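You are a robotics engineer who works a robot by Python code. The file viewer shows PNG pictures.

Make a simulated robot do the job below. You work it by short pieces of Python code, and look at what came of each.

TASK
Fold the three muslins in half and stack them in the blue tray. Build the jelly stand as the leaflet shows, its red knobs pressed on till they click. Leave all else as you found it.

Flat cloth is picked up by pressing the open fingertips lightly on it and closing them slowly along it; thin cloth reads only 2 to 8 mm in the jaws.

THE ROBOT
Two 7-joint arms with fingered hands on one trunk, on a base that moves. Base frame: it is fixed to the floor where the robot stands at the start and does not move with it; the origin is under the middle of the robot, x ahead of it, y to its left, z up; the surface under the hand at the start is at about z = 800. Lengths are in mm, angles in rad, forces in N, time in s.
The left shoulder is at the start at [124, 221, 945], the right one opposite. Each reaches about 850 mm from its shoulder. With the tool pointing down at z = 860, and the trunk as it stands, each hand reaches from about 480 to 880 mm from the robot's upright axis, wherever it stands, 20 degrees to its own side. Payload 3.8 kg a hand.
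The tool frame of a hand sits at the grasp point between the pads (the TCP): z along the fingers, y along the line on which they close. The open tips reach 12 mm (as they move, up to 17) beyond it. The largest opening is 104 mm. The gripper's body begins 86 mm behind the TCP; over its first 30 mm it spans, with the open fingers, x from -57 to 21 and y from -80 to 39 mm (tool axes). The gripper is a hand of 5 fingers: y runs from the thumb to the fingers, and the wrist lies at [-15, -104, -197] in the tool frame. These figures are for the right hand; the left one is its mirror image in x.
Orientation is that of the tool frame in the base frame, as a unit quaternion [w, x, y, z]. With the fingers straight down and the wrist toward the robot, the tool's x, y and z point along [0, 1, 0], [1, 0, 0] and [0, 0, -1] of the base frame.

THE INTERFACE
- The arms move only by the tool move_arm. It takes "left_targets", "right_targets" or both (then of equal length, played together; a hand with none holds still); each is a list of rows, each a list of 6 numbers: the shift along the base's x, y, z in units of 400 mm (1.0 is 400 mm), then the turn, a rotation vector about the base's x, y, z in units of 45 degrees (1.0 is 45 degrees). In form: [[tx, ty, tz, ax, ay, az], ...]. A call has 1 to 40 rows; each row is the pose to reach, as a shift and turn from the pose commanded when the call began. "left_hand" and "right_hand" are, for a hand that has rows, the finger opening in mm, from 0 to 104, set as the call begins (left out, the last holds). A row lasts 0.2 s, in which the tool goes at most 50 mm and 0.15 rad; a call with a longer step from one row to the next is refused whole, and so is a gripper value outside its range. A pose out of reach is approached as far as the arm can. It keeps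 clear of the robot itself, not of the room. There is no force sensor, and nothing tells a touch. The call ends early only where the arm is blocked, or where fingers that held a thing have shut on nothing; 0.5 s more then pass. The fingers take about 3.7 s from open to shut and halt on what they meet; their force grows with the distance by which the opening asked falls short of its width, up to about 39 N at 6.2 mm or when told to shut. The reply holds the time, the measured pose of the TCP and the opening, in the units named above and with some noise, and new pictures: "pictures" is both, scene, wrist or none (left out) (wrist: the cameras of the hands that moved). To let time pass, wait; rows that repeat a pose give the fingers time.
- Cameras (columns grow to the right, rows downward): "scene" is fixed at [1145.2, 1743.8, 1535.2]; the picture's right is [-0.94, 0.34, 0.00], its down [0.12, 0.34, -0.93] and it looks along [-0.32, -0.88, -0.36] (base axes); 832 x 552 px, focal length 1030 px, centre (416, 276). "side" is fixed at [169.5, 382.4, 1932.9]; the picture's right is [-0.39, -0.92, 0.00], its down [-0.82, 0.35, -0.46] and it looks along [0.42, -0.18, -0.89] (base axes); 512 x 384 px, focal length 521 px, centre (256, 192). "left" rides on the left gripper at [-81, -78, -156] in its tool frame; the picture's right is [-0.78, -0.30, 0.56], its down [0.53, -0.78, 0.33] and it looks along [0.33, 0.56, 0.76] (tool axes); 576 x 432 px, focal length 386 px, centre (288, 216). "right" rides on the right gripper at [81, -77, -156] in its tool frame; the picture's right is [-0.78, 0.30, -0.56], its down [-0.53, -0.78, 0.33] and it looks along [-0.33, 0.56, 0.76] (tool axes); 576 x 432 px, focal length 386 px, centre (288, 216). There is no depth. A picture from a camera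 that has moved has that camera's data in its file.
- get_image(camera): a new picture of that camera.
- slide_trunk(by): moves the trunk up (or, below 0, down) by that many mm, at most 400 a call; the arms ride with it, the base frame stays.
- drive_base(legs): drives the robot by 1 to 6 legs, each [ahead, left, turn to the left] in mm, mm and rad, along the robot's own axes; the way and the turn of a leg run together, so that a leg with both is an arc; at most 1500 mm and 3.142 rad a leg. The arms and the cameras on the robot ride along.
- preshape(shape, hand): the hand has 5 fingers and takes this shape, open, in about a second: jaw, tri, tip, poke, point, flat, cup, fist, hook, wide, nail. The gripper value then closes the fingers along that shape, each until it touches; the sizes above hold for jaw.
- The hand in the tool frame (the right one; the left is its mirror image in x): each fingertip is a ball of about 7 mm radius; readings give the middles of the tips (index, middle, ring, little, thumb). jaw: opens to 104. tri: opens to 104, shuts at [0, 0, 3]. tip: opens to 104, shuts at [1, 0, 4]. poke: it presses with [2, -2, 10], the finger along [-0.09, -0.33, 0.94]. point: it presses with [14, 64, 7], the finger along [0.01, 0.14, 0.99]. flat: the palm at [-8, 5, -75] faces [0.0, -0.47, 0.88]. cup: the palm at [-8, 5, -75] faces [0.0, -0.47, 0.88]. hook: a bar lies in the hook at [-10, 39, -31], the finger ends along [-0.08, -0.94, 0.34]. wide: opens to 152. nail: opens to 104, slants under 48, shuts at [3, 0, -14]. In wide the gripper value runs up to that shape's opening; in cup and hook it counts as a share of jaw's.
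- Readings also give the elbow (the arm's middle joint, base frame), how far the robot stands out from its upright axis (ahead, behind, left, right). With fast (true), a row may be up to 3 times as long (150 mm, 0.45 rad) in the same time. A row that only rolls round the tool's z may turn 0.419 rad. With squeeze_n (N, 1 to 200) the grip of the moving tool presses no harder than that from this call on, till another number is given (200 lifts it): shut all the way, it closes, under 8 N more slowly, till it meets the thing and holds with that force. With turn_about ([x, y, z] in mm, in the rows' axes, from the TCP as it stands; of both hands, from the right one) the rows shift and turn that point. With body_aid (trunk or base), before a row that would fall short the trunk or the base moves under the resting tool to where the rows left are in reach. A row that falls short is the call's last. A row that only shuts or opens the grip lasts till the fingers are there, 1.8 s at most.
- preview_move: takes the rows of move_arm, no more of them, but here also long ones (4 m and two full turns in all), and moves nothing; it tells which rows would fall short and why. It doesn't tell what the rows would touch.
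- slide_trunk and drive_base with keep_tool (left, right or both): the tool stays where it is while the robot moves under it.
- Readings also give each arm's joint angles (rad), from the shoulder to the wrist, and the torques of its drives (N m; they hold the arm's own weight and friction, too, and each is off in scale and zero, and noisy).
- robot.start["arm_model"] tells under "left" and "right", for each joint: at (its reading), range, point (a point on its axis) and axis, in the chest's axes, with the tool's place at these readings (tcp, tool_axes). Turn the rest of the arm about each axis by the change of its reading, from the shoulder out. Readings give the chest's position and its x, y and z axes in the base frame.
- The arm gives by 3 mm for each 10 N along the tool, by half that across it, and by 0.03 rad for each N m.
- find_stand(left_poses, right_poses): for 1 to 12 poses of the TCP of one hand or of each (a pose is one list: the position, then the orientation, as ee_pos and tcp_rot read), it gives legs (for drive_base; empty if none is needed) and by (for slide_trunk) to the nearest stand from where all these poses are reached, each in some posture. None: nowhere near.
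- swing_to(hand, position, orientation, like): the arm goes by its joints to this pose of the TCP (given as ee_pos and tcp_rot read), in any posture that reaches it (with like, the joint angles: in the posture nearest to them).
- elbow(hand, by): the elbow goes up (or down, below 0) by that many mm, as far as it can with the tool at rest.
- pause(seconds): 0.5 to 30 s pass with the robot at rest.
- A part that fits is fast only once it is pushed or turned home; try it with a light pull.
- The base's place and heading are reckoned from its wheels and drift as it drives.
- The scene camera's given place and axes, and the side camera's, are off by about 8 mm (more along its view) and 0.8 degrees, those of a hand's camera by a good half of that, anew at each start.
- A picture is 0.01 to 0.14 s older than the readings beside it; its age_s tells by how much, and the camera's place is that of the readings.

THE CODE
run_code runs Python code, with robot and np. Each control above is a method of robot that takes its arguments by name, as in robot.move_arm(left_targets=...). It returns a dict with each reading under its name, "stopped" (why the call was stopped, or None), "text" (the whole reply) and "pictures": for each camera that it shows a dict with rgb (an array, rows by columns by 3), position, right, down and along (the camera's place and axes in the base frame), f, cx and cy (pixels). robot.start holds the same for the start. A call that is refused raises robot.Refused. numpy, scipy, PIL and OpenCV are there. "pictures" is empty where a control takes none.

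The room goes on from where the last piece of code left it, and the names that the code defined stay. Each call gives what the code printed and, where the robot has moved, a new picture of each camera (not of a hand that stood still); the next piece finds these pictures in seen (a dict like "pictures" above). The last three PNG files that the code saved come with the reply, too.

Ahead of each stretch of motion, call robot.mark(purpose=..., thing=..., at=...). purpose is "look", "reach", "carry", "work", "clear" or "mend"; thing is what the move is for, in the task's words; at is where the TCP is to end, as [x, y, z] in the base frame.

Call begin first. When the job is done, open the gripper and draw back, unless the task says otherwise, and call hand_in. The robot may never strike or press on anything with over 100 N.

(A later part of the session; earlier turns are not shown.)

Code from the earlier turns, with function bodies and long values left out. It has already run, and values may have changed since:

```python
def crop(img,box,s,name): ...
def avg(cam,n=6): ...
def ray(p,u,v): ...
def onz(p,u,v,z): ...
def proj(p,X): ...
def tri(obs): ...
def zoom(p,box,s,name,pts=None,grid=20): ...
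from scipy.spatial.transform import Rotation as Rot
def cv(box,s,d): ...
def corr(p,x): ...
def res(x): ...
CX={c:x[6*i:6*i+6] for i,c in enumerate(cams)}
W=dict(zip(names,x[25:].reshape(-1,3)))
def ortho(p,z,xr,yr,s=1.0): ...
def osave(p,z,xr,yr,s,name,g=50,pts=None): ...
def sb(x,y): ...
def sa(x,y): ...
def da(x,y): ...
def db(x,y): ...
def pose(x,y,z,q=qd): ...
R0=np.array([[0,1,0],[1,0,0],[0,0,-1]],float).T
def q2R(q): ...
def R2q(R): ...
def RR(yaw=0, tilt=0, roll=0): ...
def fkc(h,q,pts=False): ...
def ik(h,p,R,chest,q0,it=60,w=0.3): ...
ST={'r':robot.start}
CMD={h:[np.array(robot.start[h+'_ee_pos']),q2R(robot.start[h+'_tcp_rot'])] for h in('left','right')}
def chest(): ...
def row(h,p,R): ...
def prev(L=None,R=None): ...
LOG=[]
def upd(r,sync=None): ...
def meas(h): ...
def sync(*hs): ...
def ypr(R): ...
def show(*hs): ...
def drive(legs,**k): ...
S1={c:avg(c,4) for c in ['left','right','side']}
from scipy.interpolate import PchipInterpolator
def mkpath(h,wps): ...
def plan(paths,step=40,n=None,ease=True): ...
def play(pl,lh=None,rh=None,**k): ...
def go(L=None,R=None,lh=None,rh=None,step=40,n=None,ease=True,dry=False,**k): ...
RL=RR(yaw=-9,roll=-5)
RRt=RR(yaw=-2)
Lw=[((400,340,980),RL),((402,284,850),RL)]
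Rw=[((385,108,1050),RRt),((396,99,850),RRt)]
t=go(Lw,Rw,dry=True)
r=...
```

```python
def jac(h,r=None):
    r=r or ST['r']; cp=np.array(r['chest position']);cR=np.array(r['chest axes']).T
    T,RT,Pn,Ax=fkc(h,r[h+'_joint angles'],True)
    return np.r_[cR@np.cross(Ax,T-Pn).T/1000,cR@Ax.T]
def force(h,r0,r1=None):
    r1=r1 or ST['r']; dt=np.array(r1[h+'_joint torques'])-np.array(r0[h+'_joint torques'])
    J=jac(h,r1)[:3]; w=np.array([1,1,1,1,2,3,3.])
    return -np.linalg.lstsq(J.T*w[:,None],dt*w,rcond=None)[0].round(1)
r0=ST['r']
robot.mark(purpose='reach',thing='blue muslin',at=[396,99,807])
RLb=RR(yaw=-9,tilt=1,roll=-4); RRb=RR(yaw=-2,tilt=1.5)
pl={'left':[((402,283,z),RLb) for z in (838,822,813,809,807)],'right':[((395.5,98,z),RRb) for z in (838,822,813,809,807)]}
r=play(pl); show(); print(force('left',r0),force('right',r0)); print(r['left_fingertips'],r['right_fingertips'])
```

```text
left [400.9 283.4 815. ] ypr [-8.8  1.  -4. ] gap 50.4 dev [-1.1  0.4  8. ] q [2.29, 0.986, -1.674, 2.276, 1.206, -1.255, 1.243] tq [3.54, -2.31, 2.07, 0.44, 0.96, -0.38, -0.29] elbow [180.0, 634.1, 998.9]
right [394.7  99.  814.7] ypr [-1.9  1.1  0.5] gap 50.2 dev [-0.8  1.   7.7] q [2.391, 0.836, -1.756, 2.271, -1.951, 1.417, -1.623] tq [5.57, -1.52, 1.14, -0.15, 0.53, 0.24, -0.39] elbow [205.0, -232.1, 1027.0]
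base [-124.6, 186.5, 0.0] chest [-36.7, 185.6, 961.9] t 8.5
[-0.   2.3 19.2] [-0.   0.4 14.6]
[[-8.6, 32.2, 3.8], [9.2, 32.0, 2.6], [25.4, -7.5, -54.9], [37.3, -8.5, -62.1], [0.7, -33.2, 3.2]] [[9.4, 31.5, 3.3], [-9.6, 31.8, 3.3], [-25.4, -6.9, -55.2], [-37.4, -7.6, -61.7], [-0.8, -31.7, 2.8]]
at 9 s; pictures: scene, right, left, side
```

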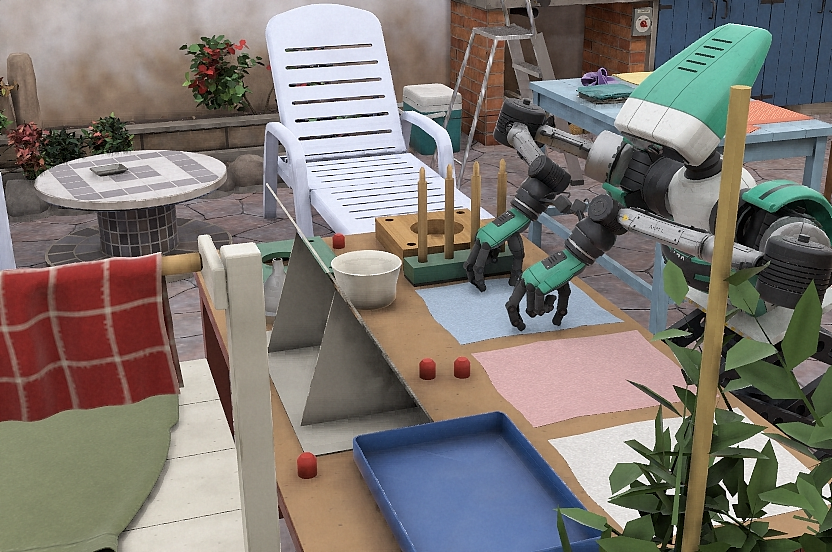

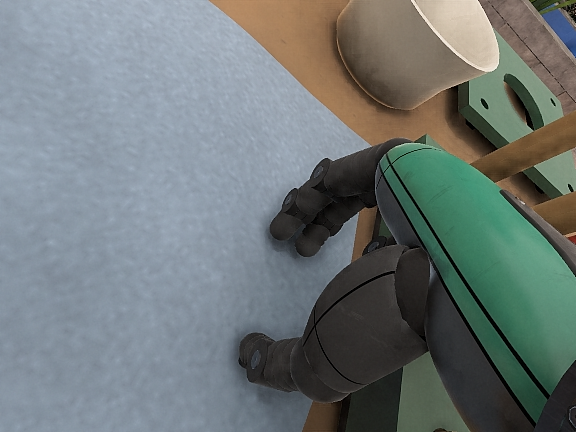

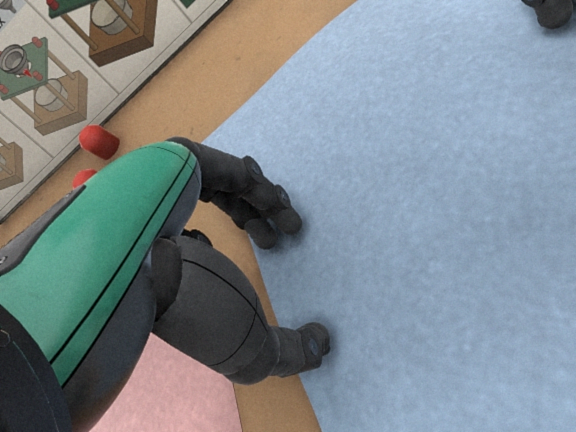

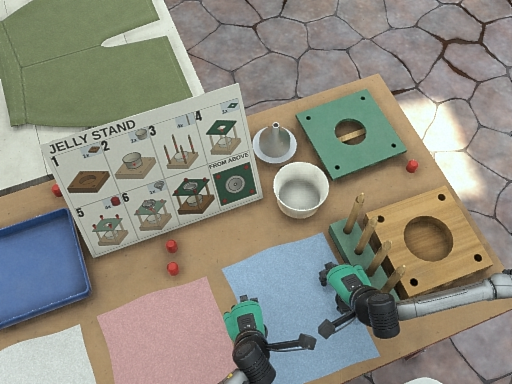

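```python
robot.mark(purpose='work',thing='blue muslin',at=[396,99,812])
zs=[810,811.5]+[812]*9
pl={'left':[((402,283,z),RLb) for z in zs],'right':[((395.5,98,z),RRb) for z in zs]}
r=play(pl,lh=0,rh=0); show(); print(force('left',r0),force('right',r0)); print(r['left_fingertips'],r['right_fingertips'])
```

```text
STOPPED stopped in row 11 (right hand): the held thing left the tool; the commanded pose is now the measured one
left short by [-1.2 -0.5  1.3]
right short by [-0.9 -0.2  3.7]
left [400.8 282.5 813.3] ypr [-9.  1. -4.] gap 0.0 dev [0. 0. 0.] q [2.29, 0.988, -1.672, 2.283, 1.204, -1.258, 1.246] tq [9.44, -0.91, 11.18, -1.17, -0.66, 0.02, -0.01] elbow [179.0, 635.0, 998.0]
right [394.6  97.8 815.7] ypr [-1.9  1.5  0.2] gap 0.0 dev [0. 0. 0.] q [2.398, 0.84, -1.752, 2.281, -1.951, 1.428, -1.621] tq [9.55, -0.4, 5.85, -1.74, -0.91, -0.19, -0.19] elbow [203.9, -233.0, 1026.9]
base [-124.7, 186.5, 0.0] chest [-34.5, 185.9, 961.3] t 11.9
[ 1.9 -0.6 -0.5] [-1.8 -0.3  3.9]
[[-8.1, -3.6, 2.2], [9.8, 0.3, -1.1], [24.8, -6.1, -64.1], [37.3, -5.6, -69.1], [0.1, 3.7, -3.7]] [[10.5, 0.5, 4.1], [-8.5, -1.8, 3.4], [-25.1, -7.0, -56.2], [-36.4, -8.2, -62.3], [0.8, -6.5, 3.9]]
at 12 s; pictures: scene, right, left, side
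```

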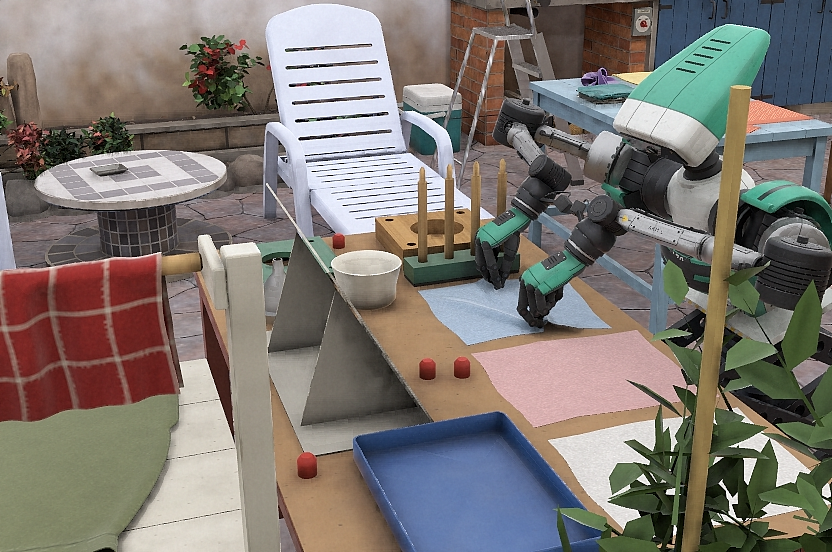

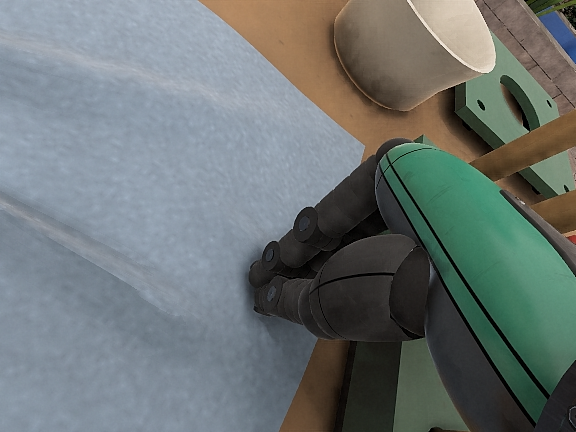

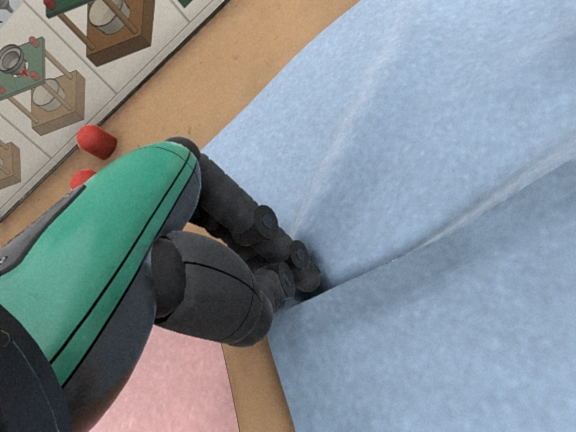

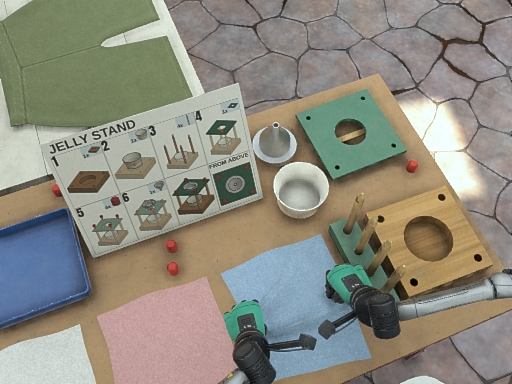

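```python
S2={c:avg(c,4) for c in ['left','right','side','scene']}
zoom(S2['left'],(180,180,420,380),5,'a.png')
zoom(S2['right'],(160,180,400,380),5,'b.png')
zoom(S2['scene'],(400,220,640,360),6,'c.png')
```

```text
at 15 s; pictures: a.png, b.png, c.png
```

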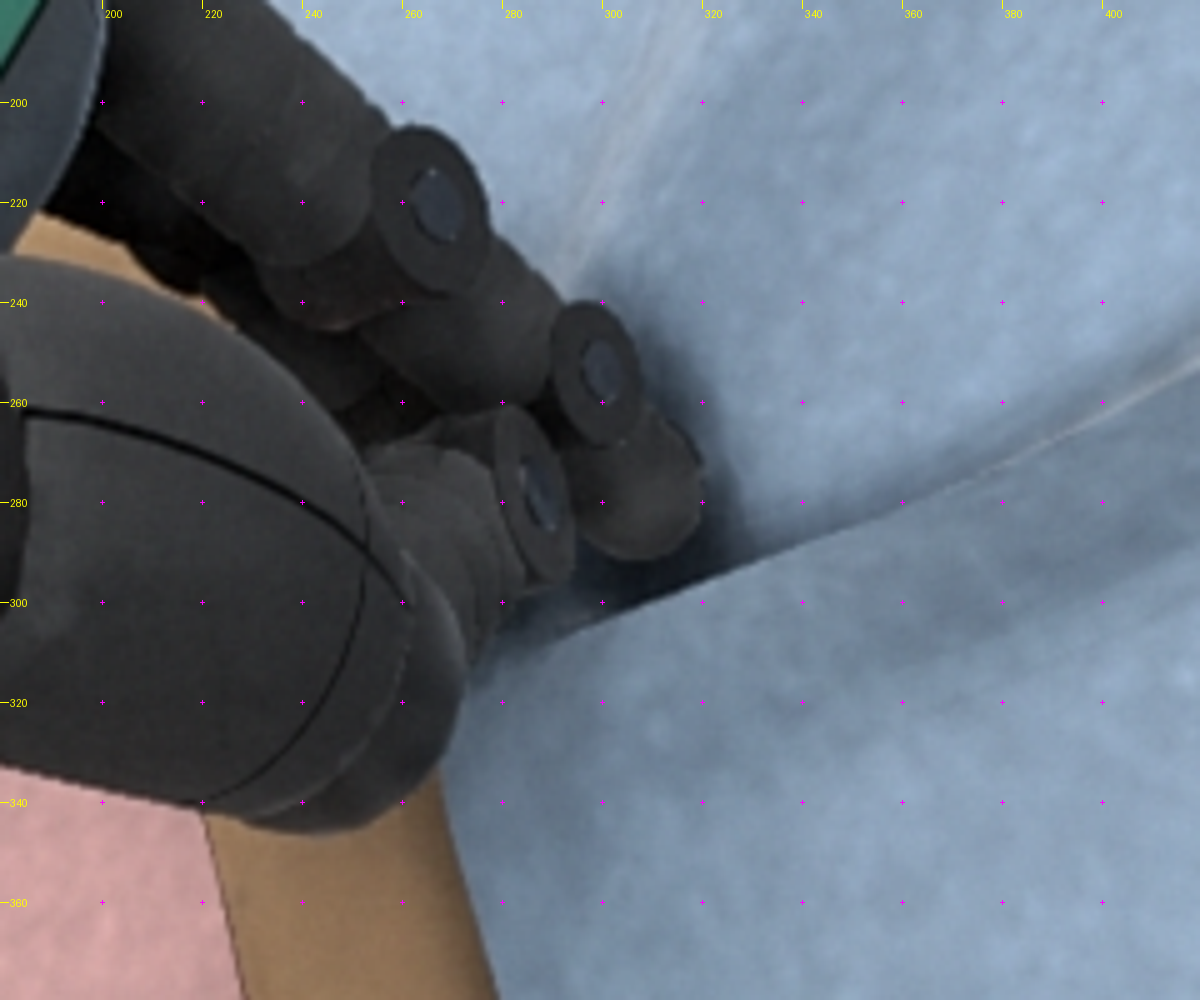

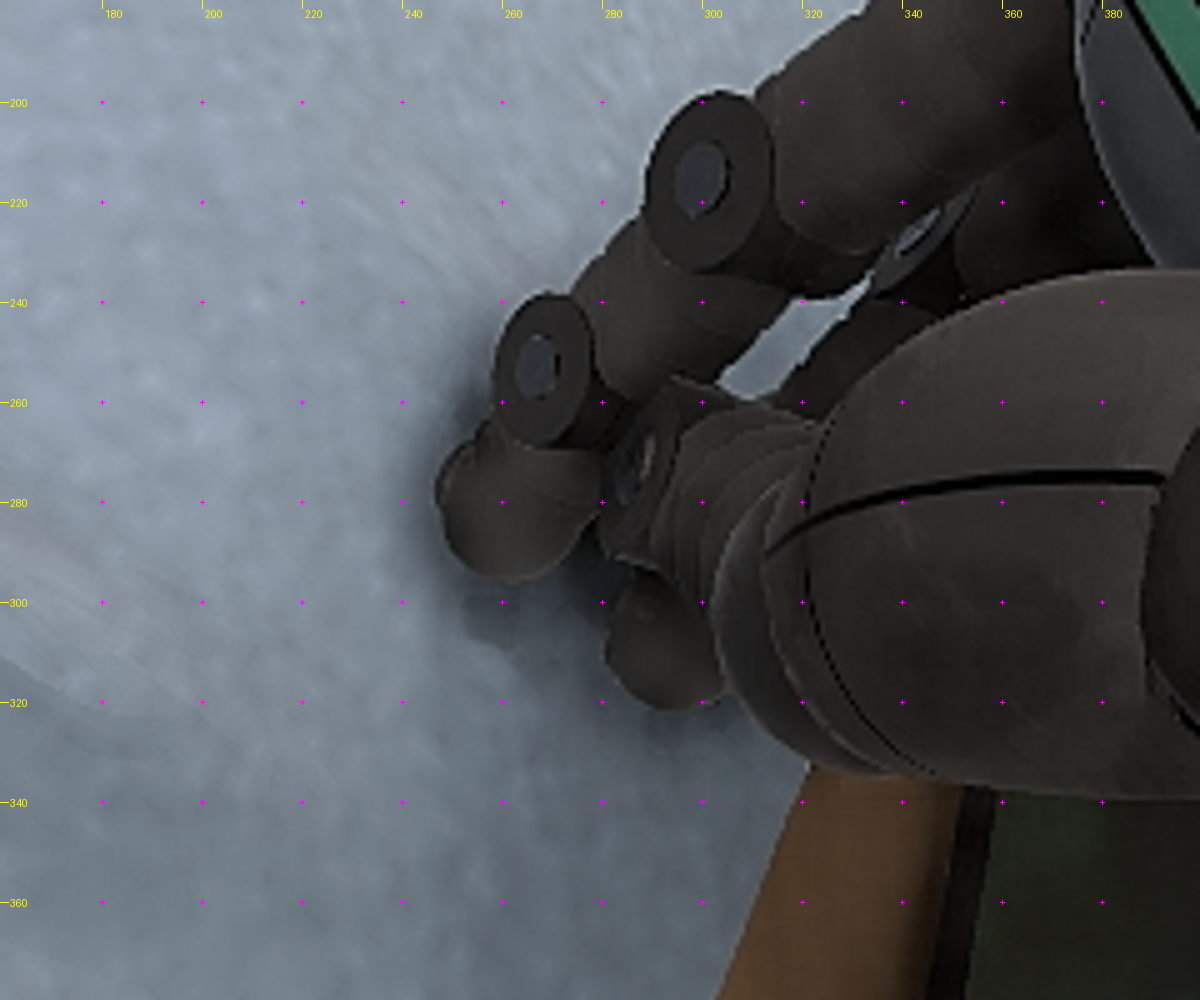

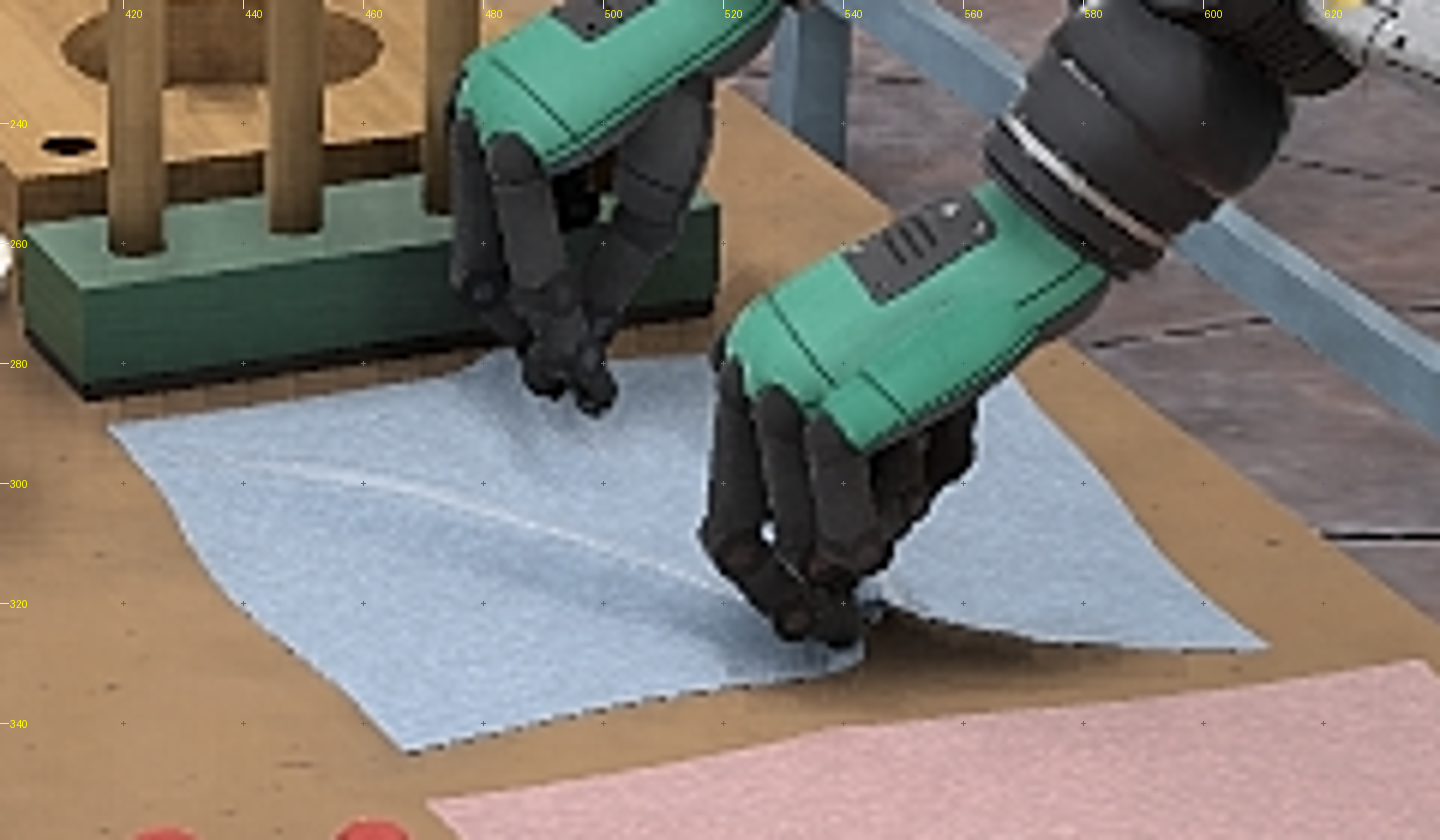

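```python
robot.mark(purpose='work',thing='blue muslin',at=[395,98,835])
r=go([(401,283,835)],[(395,98,835)],n=3); show(); print(r['left_fingertips'],r['right_fingertips'])
zoom(avg('scene',3),(400,220,640,360),6,'c.png')
```

```text
left [402.  282.8 834.3] ypr [-9.1  1.  -4. ] gap 0.0 dev [ 1.  -0.2 -0.7] q [2.316, 0.983, -1.632, 2.262, 1.265, -1.288, 1.216] tq [9.32, -1.36, 11.16, -1.79, -0.78, 0.17, 0.03] elbow [179.0, 634.0, 1004.8]
right [396.1  97.7 833.1] ypr [-1.9  1.5  0.2] gap 0.0 dev [ 1.1 -0.3 -1.9] q [2.421, 0.838, -1.719, 2.264, -1.904, 1.447, -1.651] tq [10.92, -0.96, 7.24, -2.15, -0.73, -0.17, -0.23] elbow [202.0, -231.9, 1033.0]
base [-124.6, 186.4, 0.0] chest [-34.0, 185.9, 961.3] t 15.7
[[-8.2, -2.9, 2.3], [10.0, -7.9, -4.5], [25.5, -4.2, -65.3], [37.1, -4.9, -70.9], [0.1, 5.0, -4.2]] [[10.6, 1.3, 2.0], [-10.1, -2.2, -0.3], [-24.8, -5.5, -60.5], [-36.3, -6.9, -63.9], [1.2, 8.7, 0.0]]
at 16 s; pictures: scene, right, left, side, c.png
```

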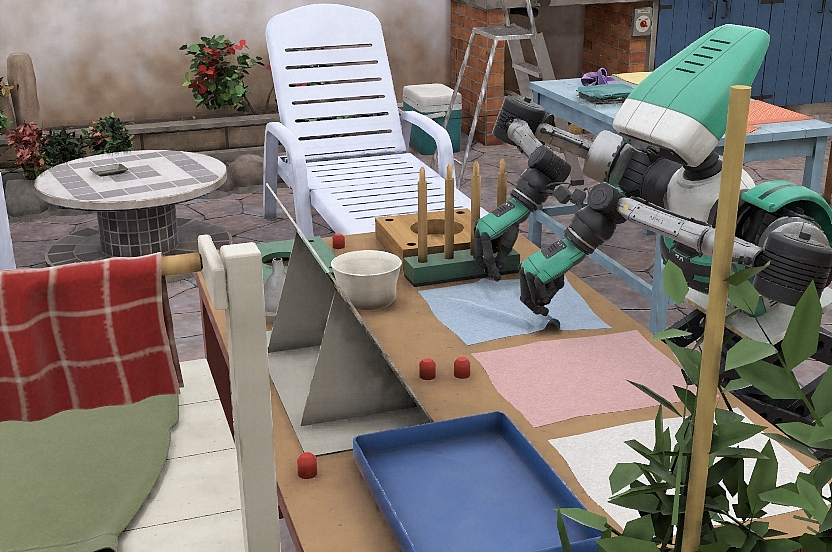

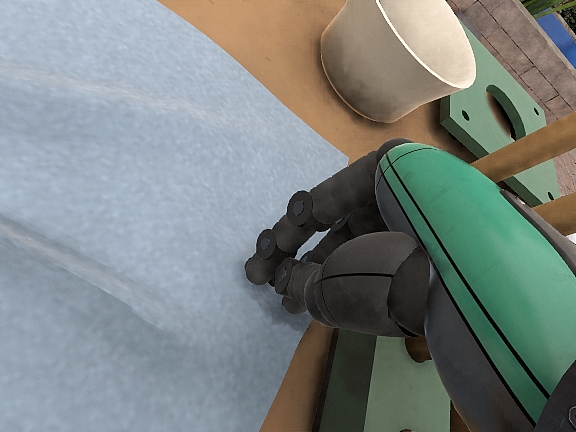

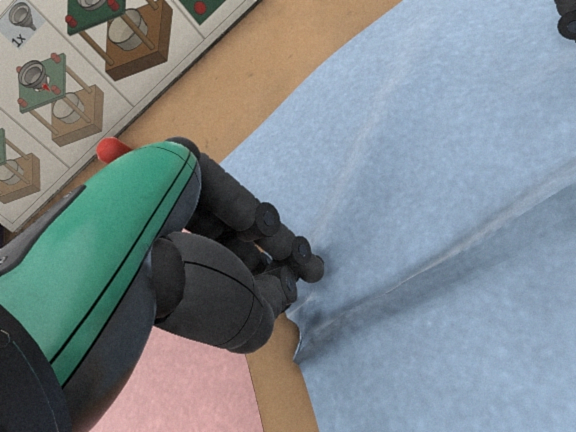

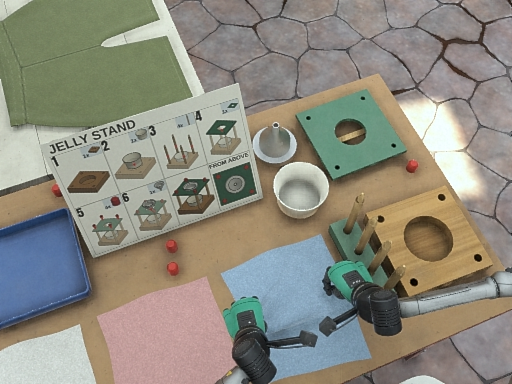

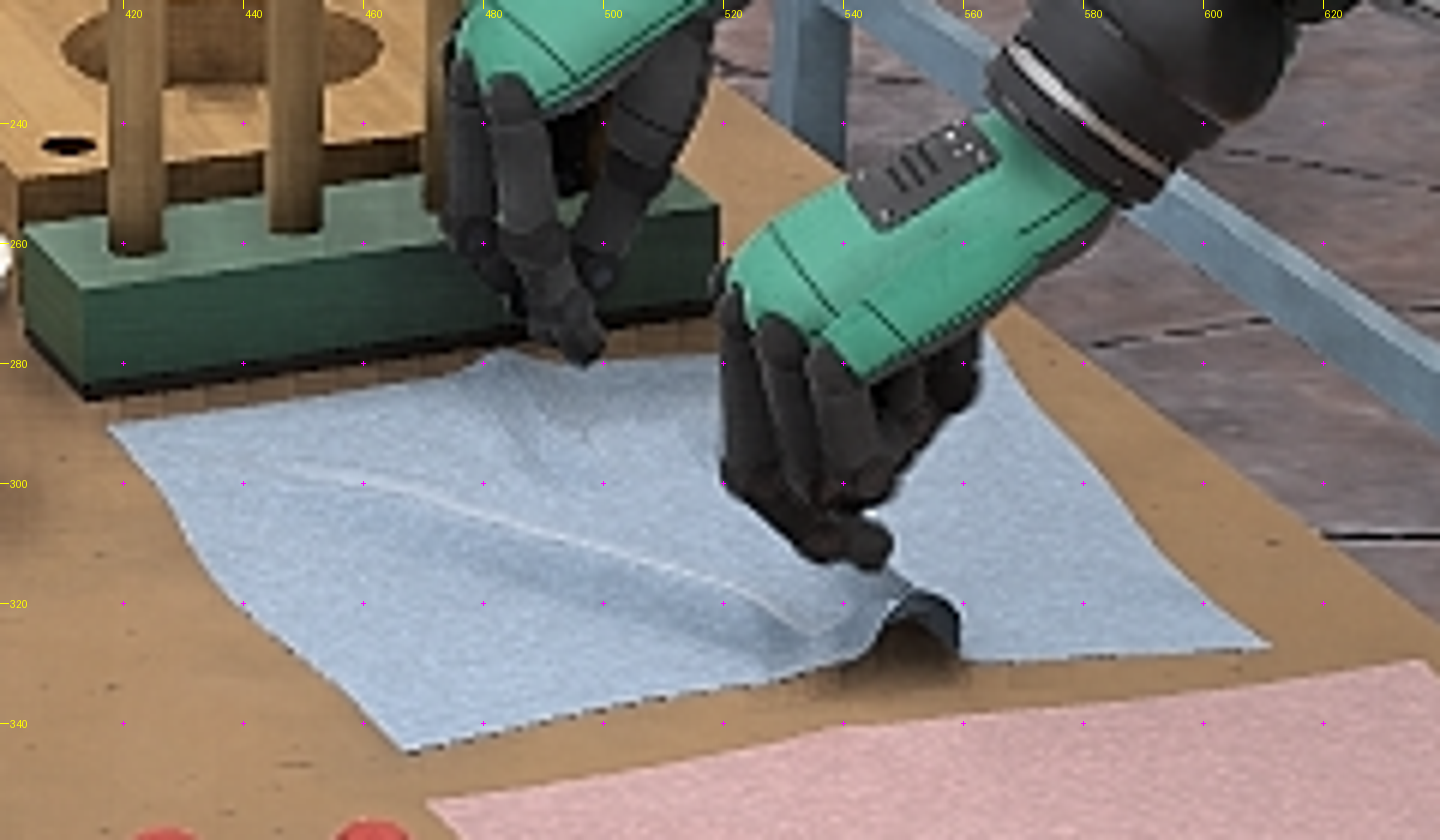

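```python
S3={c:avg(c,4) for c in ['left','right','side','scene']}
C3={c:corr(S3[c],CX[c]) for c in S3}
osave(C3['scene'],798,(200,600),(0,400),2.2,'a.png',g=20)
osave(C3['side'],798,(200,600),(0,400),2.2,'b.png',g=20)
zoom(S3['left'],(200,0,576,432),3,'c.png')
print(tri([(C3['scene'],400+925/6,220+595/6),(C3['left'],299,331)]))
```

```text
(array([381.71054313, 298.77624834, 815.40828997]), [array([-1.7, -0.4]), array([0.2, 5.9])])
at 16 s; pictures: a.png, b.png, c.png
```

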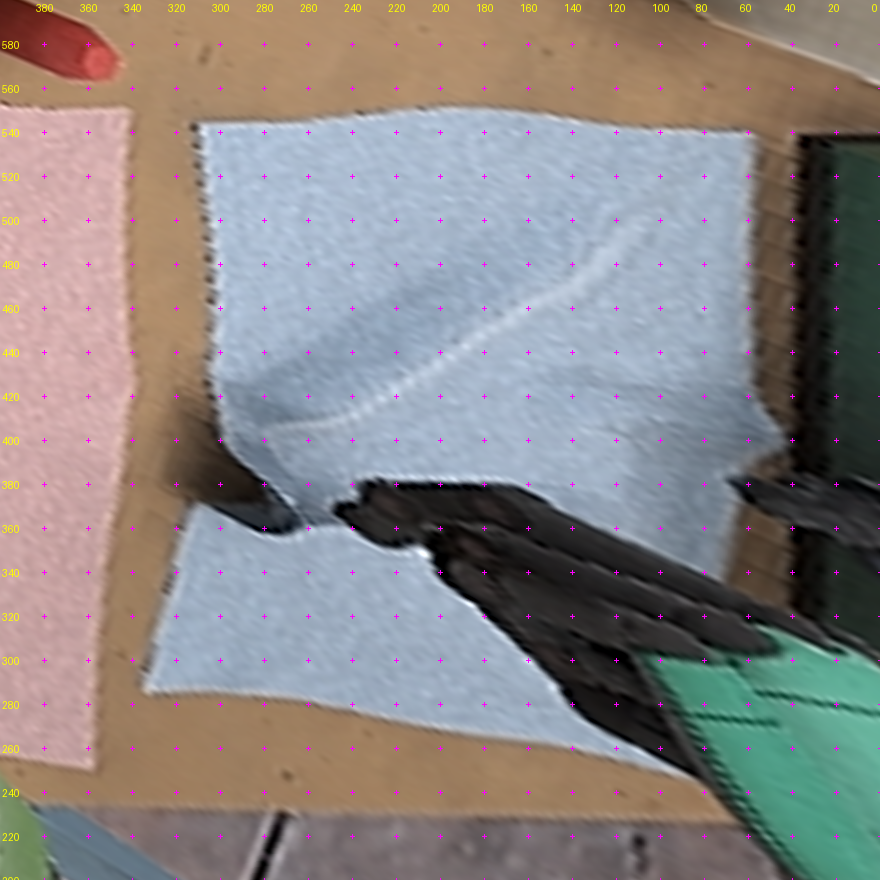

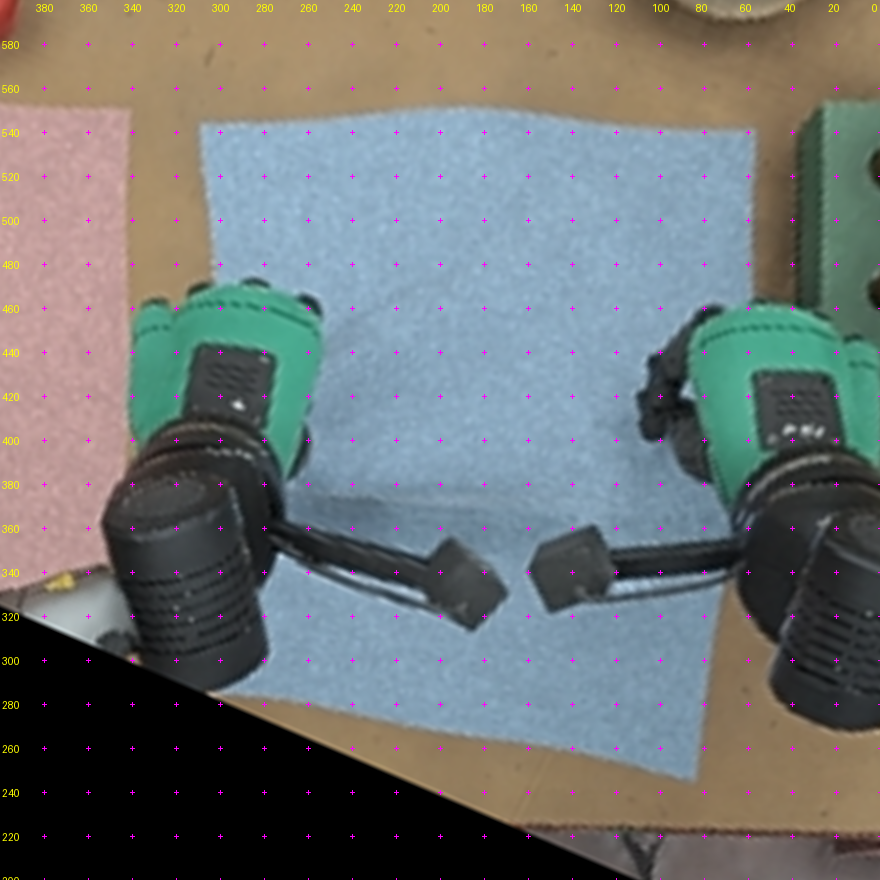

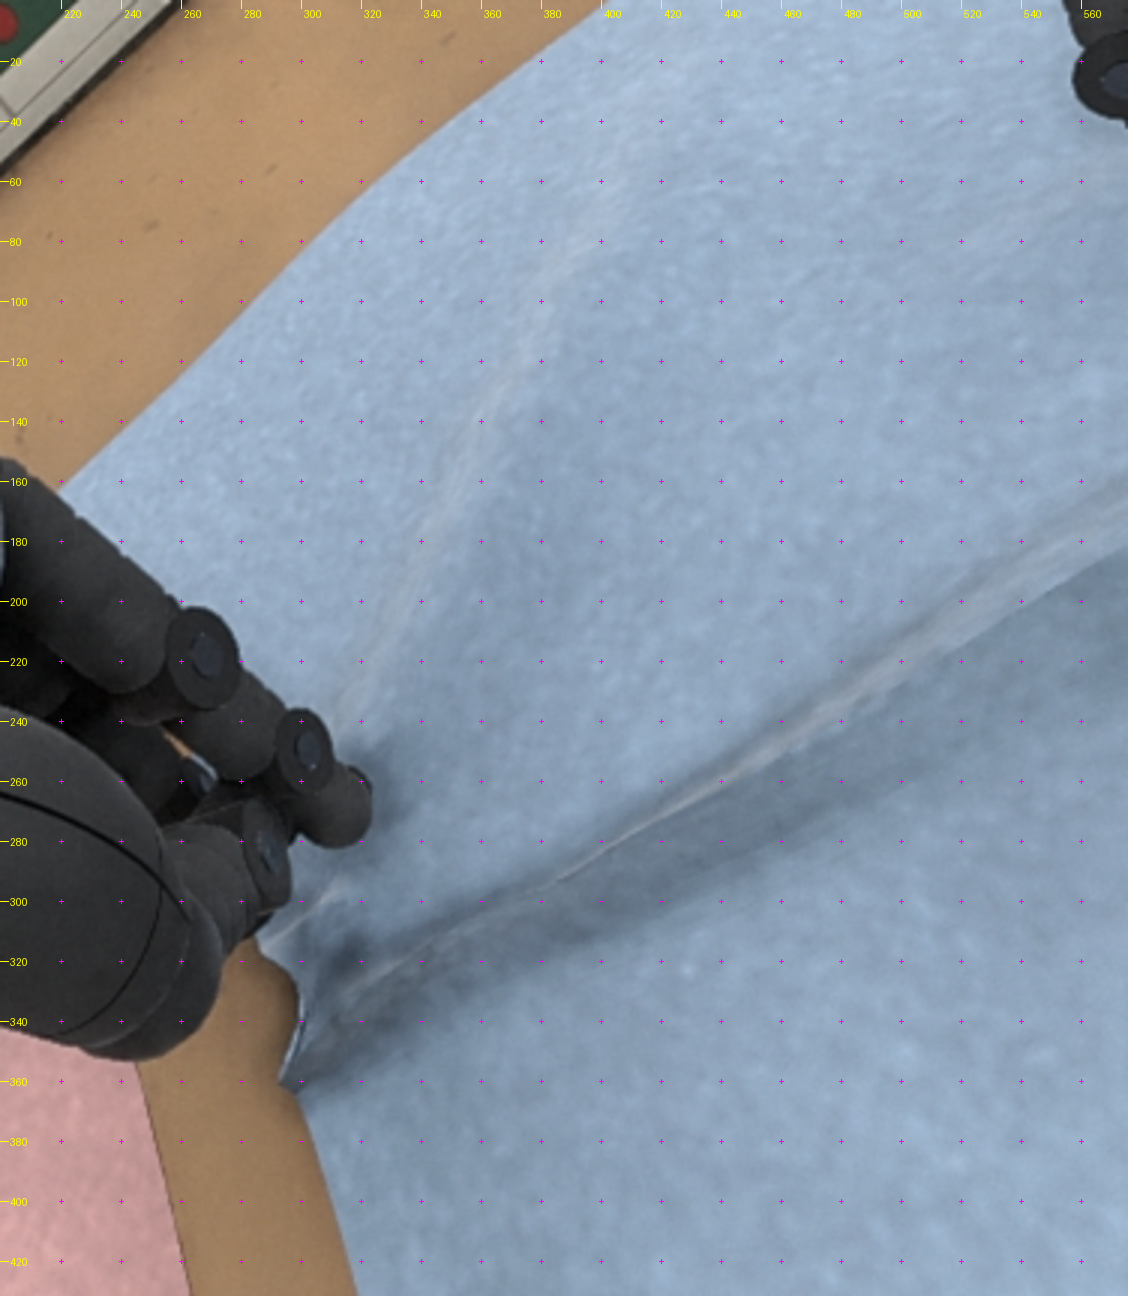

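```python
RLt=RR(yaw=-9,tilt=5,roll=-3)
pl={'left':[((402,283,826),RLt),((402,283,819),RLt),((402,283,816.5),RLt),((398,282,816.5),RLt),((390,280,816.5),RLt),((380,277.5,816.5),RLt),((372,275.5,816.5),RLt),((369,275,816.5),RLt),((369,276,824),RLt),((382,279,834),RR(yaw=-9,tilt=3,roll=-3)),((396,280,836),RR(yaw=-9,tilt=1,roll=-3))]}
t=prev(pl['left']);print(t)
if 'every row' in t:
    robot.mark(purpose='mend',thing='blue muslin',at=[369,275,817])
    upd(robot.preshape(shape='jaw',hand='right')); r=upd(robot.preshape(shape='jaw',hand='left'))
    print(r['left_fingertips'],r['right_fingertips'])
    r=play(pl); show()
    S3={c:avg(c,3) for c in ['side','scene']}
    C3={c:corr(S3[c],CX[c]) for c in S3}
    osave(C3['scene'],798,(200,600),(0,400),2.2,'a.png',g=20)
    osave(C3['side'],798,(200,600),(0,400),2.2,'b.png',g=20)
```

```text
every row is in reach
left fingertips at the last pose, as now bent (base frame): [[395.0, 269.0, 834.0], [390.0, 291.0, 838.0], [396.0, 309.0, 902.0], [397.0, 321.0, 907.0], [400.0, 279.0, 841.0]]
[[-7.8, 52.6, 4.8], [10.9, 52.3, 6.3], [27.3, 50.7, 2.0], [44.4, 46.9, -13.6], [1.7, -58.3, 1.6]] [[7.2, 59.1, 2.5], [-10.5, 59.3, 3.9], [-28.7, 60.4, -0.6], [-42.6, 57.6, -18.9], [0.2, -58.7, 0.9]]
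left [396.2 280.3 835.8] ypr [-9.1  1.2 -3.2] gap 97.0 dev [ 0.2  0.3 -0.2] q [2.313, 0.97, -1.621, 2.278, 1.255, -1.312, 1.232] tq [9.15, -0.77, 10.99, -1.53, -0.93, 0.17, 0.06] elbow [180.8, 631.0, 1006.9]
right [396.1  97.9 833.7] ypr [-1.9  1.5  0.1] gap 99.3 dev [ 1.1 -0.1 -1.3] q [2.417, 0.836, -1.721, 2.262, -1.906, 1.445, -1.651] tq [10.66, -0.1, 7.09, -2.14, -0.77, -0.17, -0.22] elbow [202.0, -232.0, 1033.7]
base [-124.6, 186.4, 0.0] chest [-34.7, 185.7, 962.4] t 21.4
at 24 s; pictures: scene, right, left, side, a.png, b.png
```

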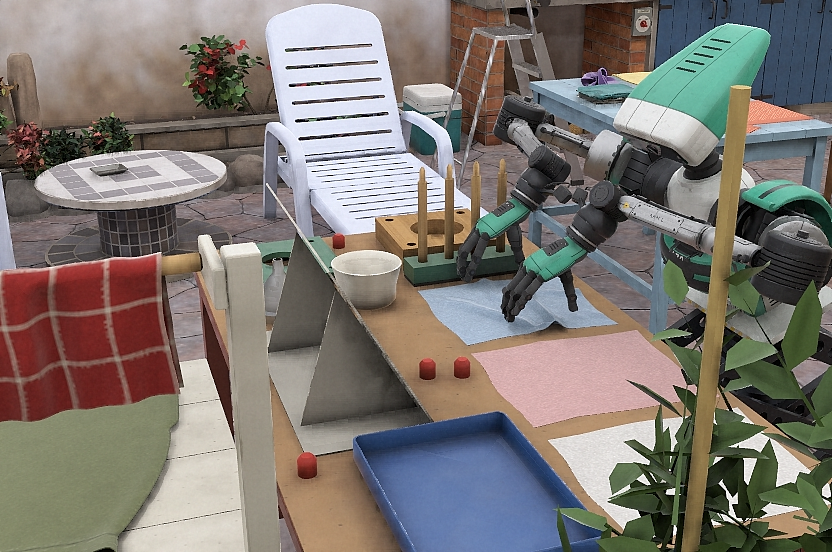

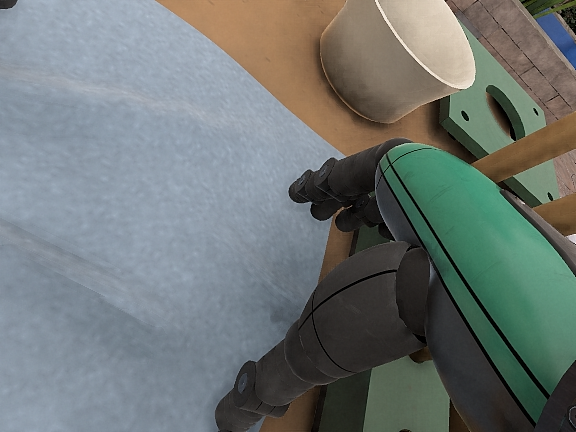

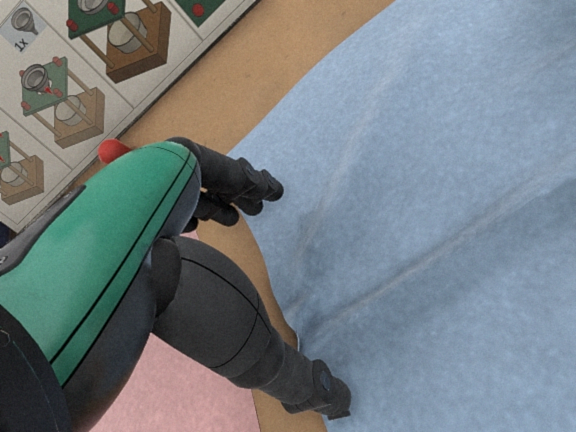

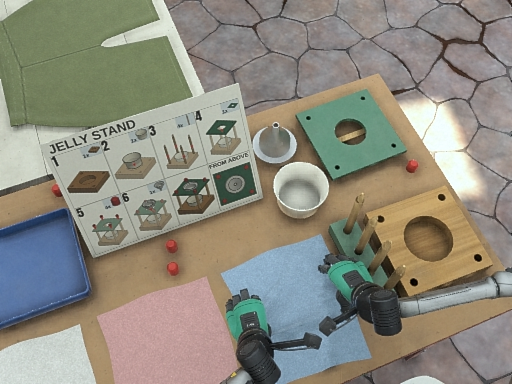

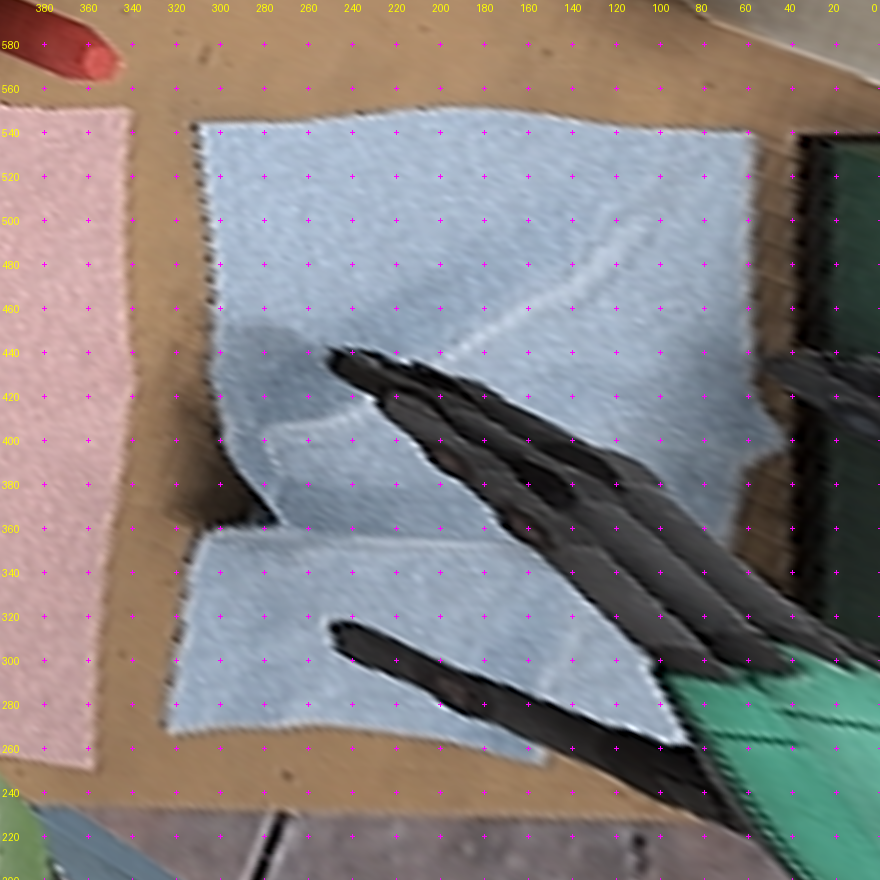

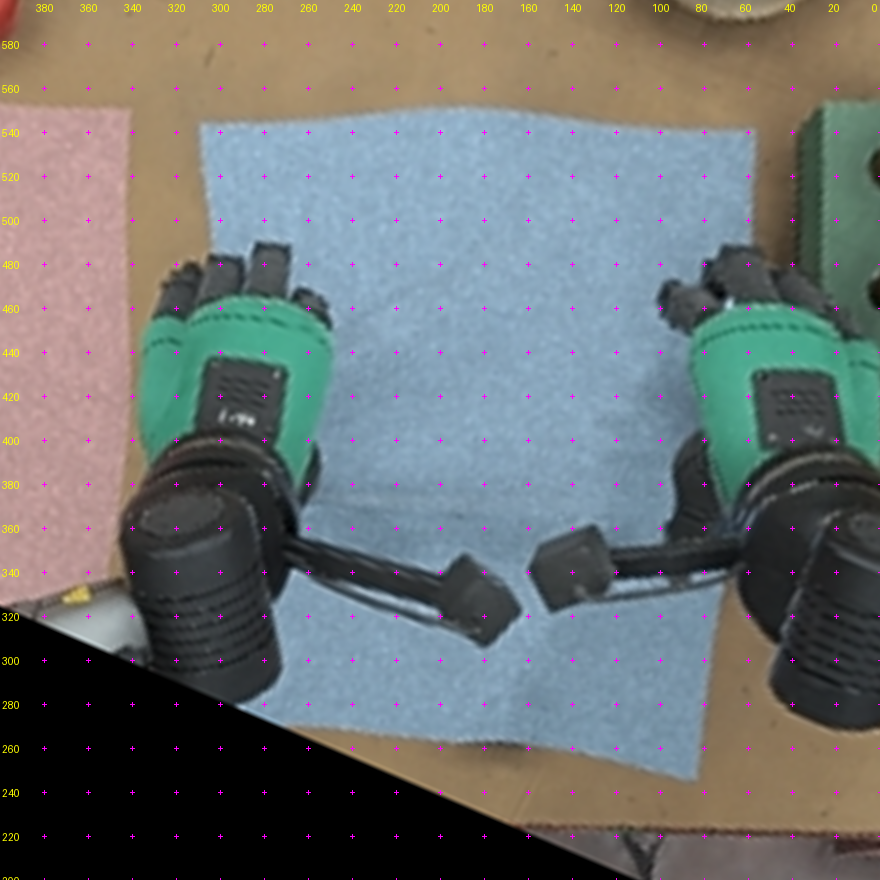

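```python
print(ST['r']['left_fingertips'],ST['r']['right_fingertips'])
r0=ST['r']
RLb=RR(yaw=-9,tilt=1.5,roll=-3); RRb=RR(yaw=2,tilt=1.2)
robot.mark(purpose='reach',thing='blue muslin',at=[396,98,812])
pl={'left':[((402,281,830),RR(yaw=-9,tilt=1.3,roll=-3)),((408,281,822),RLb),((408.5,281,815),RLb),((408.5,281,812.5),RLb)],
    'right':[((395.5,98,829),RR(yaw=0,tilt=1.2)),((395.5,98,821),RRb),((395.5,98,814),RRb),((395.5,98,811.5),RRb)]}
r=play(pl); show(); print(force('left',r0),force('right',r0)); print(r['left_fingertips'],r['right_fingertips'])
robot.mark(purpose='work',thing='blue muslin',at=[396,98,812])
def hold(hs,n=1,**k): return play({h:[tuple(CMD[h])]*n for h in hs},**k)
r=hold(['left','right'],2,lh=30,rh=30); show(); print(force('left',r0),force('right',r0)); print(r['left_fingertips'],r['right_fingertips'])
zoom(avg('scene',3),(400,220,640,360),6,'c.png')
```

```text
[[-6.1, 58.0, 3.0], [11.3, 58.9, 4.1], [27.4, 58.5, 0.3], [42.2, 56.8, -19.0], [-0.1, -58.9, 1.3]] [[7.2, 59.1, 2.5], [-10.5, 59.3, 3.9], [-28.7, 60.4, -0.6], [-42.6, 57.6, -18.9], [0.2, -58.7, 0.9]]
left [409.5 281.3 814. ] ypr [-9.1  2.  -3.2] gap 96.8 dev [1.  0.3 1.5] q [2.257, 0.967, -1.653, 2.26, 1.169, -1.265, 1.237] tq [8.29, -0.74, 9.14, -0.86, -0.44, -0.07, 0.04] elbow [185.1, 630.9, 996.0]
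right [396.6  98.6 812.7] ypr [1.9 1.5 0.1] gap 99.1 dev [1.1 0.6 1.2] q [2.372, 0.862, -1.749, 2.281, -1.969, 1.379, -1.698] tq [9.15, -1.03, 5.15, -0.94, -0.12, 0.01, -0.24] elbow [200.9, -237.9, 1021.9]
base [-124.6, 186.4, 0.0] chest [-35.3, 185.8, 962.8] t 25.4
[ 1.3 -0.4  2.9] [1.9 0.  3.9]
[[-6.1, 58.0, 3.0], [11.3, 58.9, 4.1], [27.4, 58.5, 0.3], [42.2, 56.8, -19.0], [-0.1, -58.9, 1.3]] [[7.2, 59.1, 2.5], [-10.5, 59.3, 3.9], [-28.7, 60.4, -0.6], [-42.6, 57.6, -18.9], [0.0, -60.5, 1.2]]
left [410.6 281.  815.7] ypr [-9.1  2.1 -3.4] gap 9.9 dev [2.1 0.  3.2] q [2.26, 0.967, -1.649, 2.257, 1.175, -1.265, 1.236] tq [6.21, -0.75, 6.55, 0.0, 0.1, -0.4, -0.17] elbow [185.1, 630.9, 996.0]
right [398.   99.2 814.7] ypr [1.9 1.7 0.2] gap 4.2 dev [2.5 1.2 3.2] q [2.374, 0.86, -1.745, 2.278, -1.969, 1.379, -1.698] tq [7.36, -0.7, 2.84, 0.43, 0.84, 0.3, -0.27] elbow [201.0, -236.9, 1022.9]
base [-124.4, 186.5, 0.0] chest [-34.9, 186.0, 962.6] t 27.8
[ 2.  -0.7  8.3] [4.5 1.1 8.2]
[[-6.2, 4.8, 2.1], [11.0, 9.0, 3.1], [26.5, 3.8, 1.3], [42.9, 6.6, -11.8], [-0.4, -11.4, 1.1]] [[4.7, -6.7, 0.0], [-11.4, 4.4, 2.6], [-28.0, 4.8, 1.4], [-42.0, 6.4, -11.4], [-4.2, -17.5, 2.2]]
at 28 s; pictures: scene, right, left, side, c.png
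```

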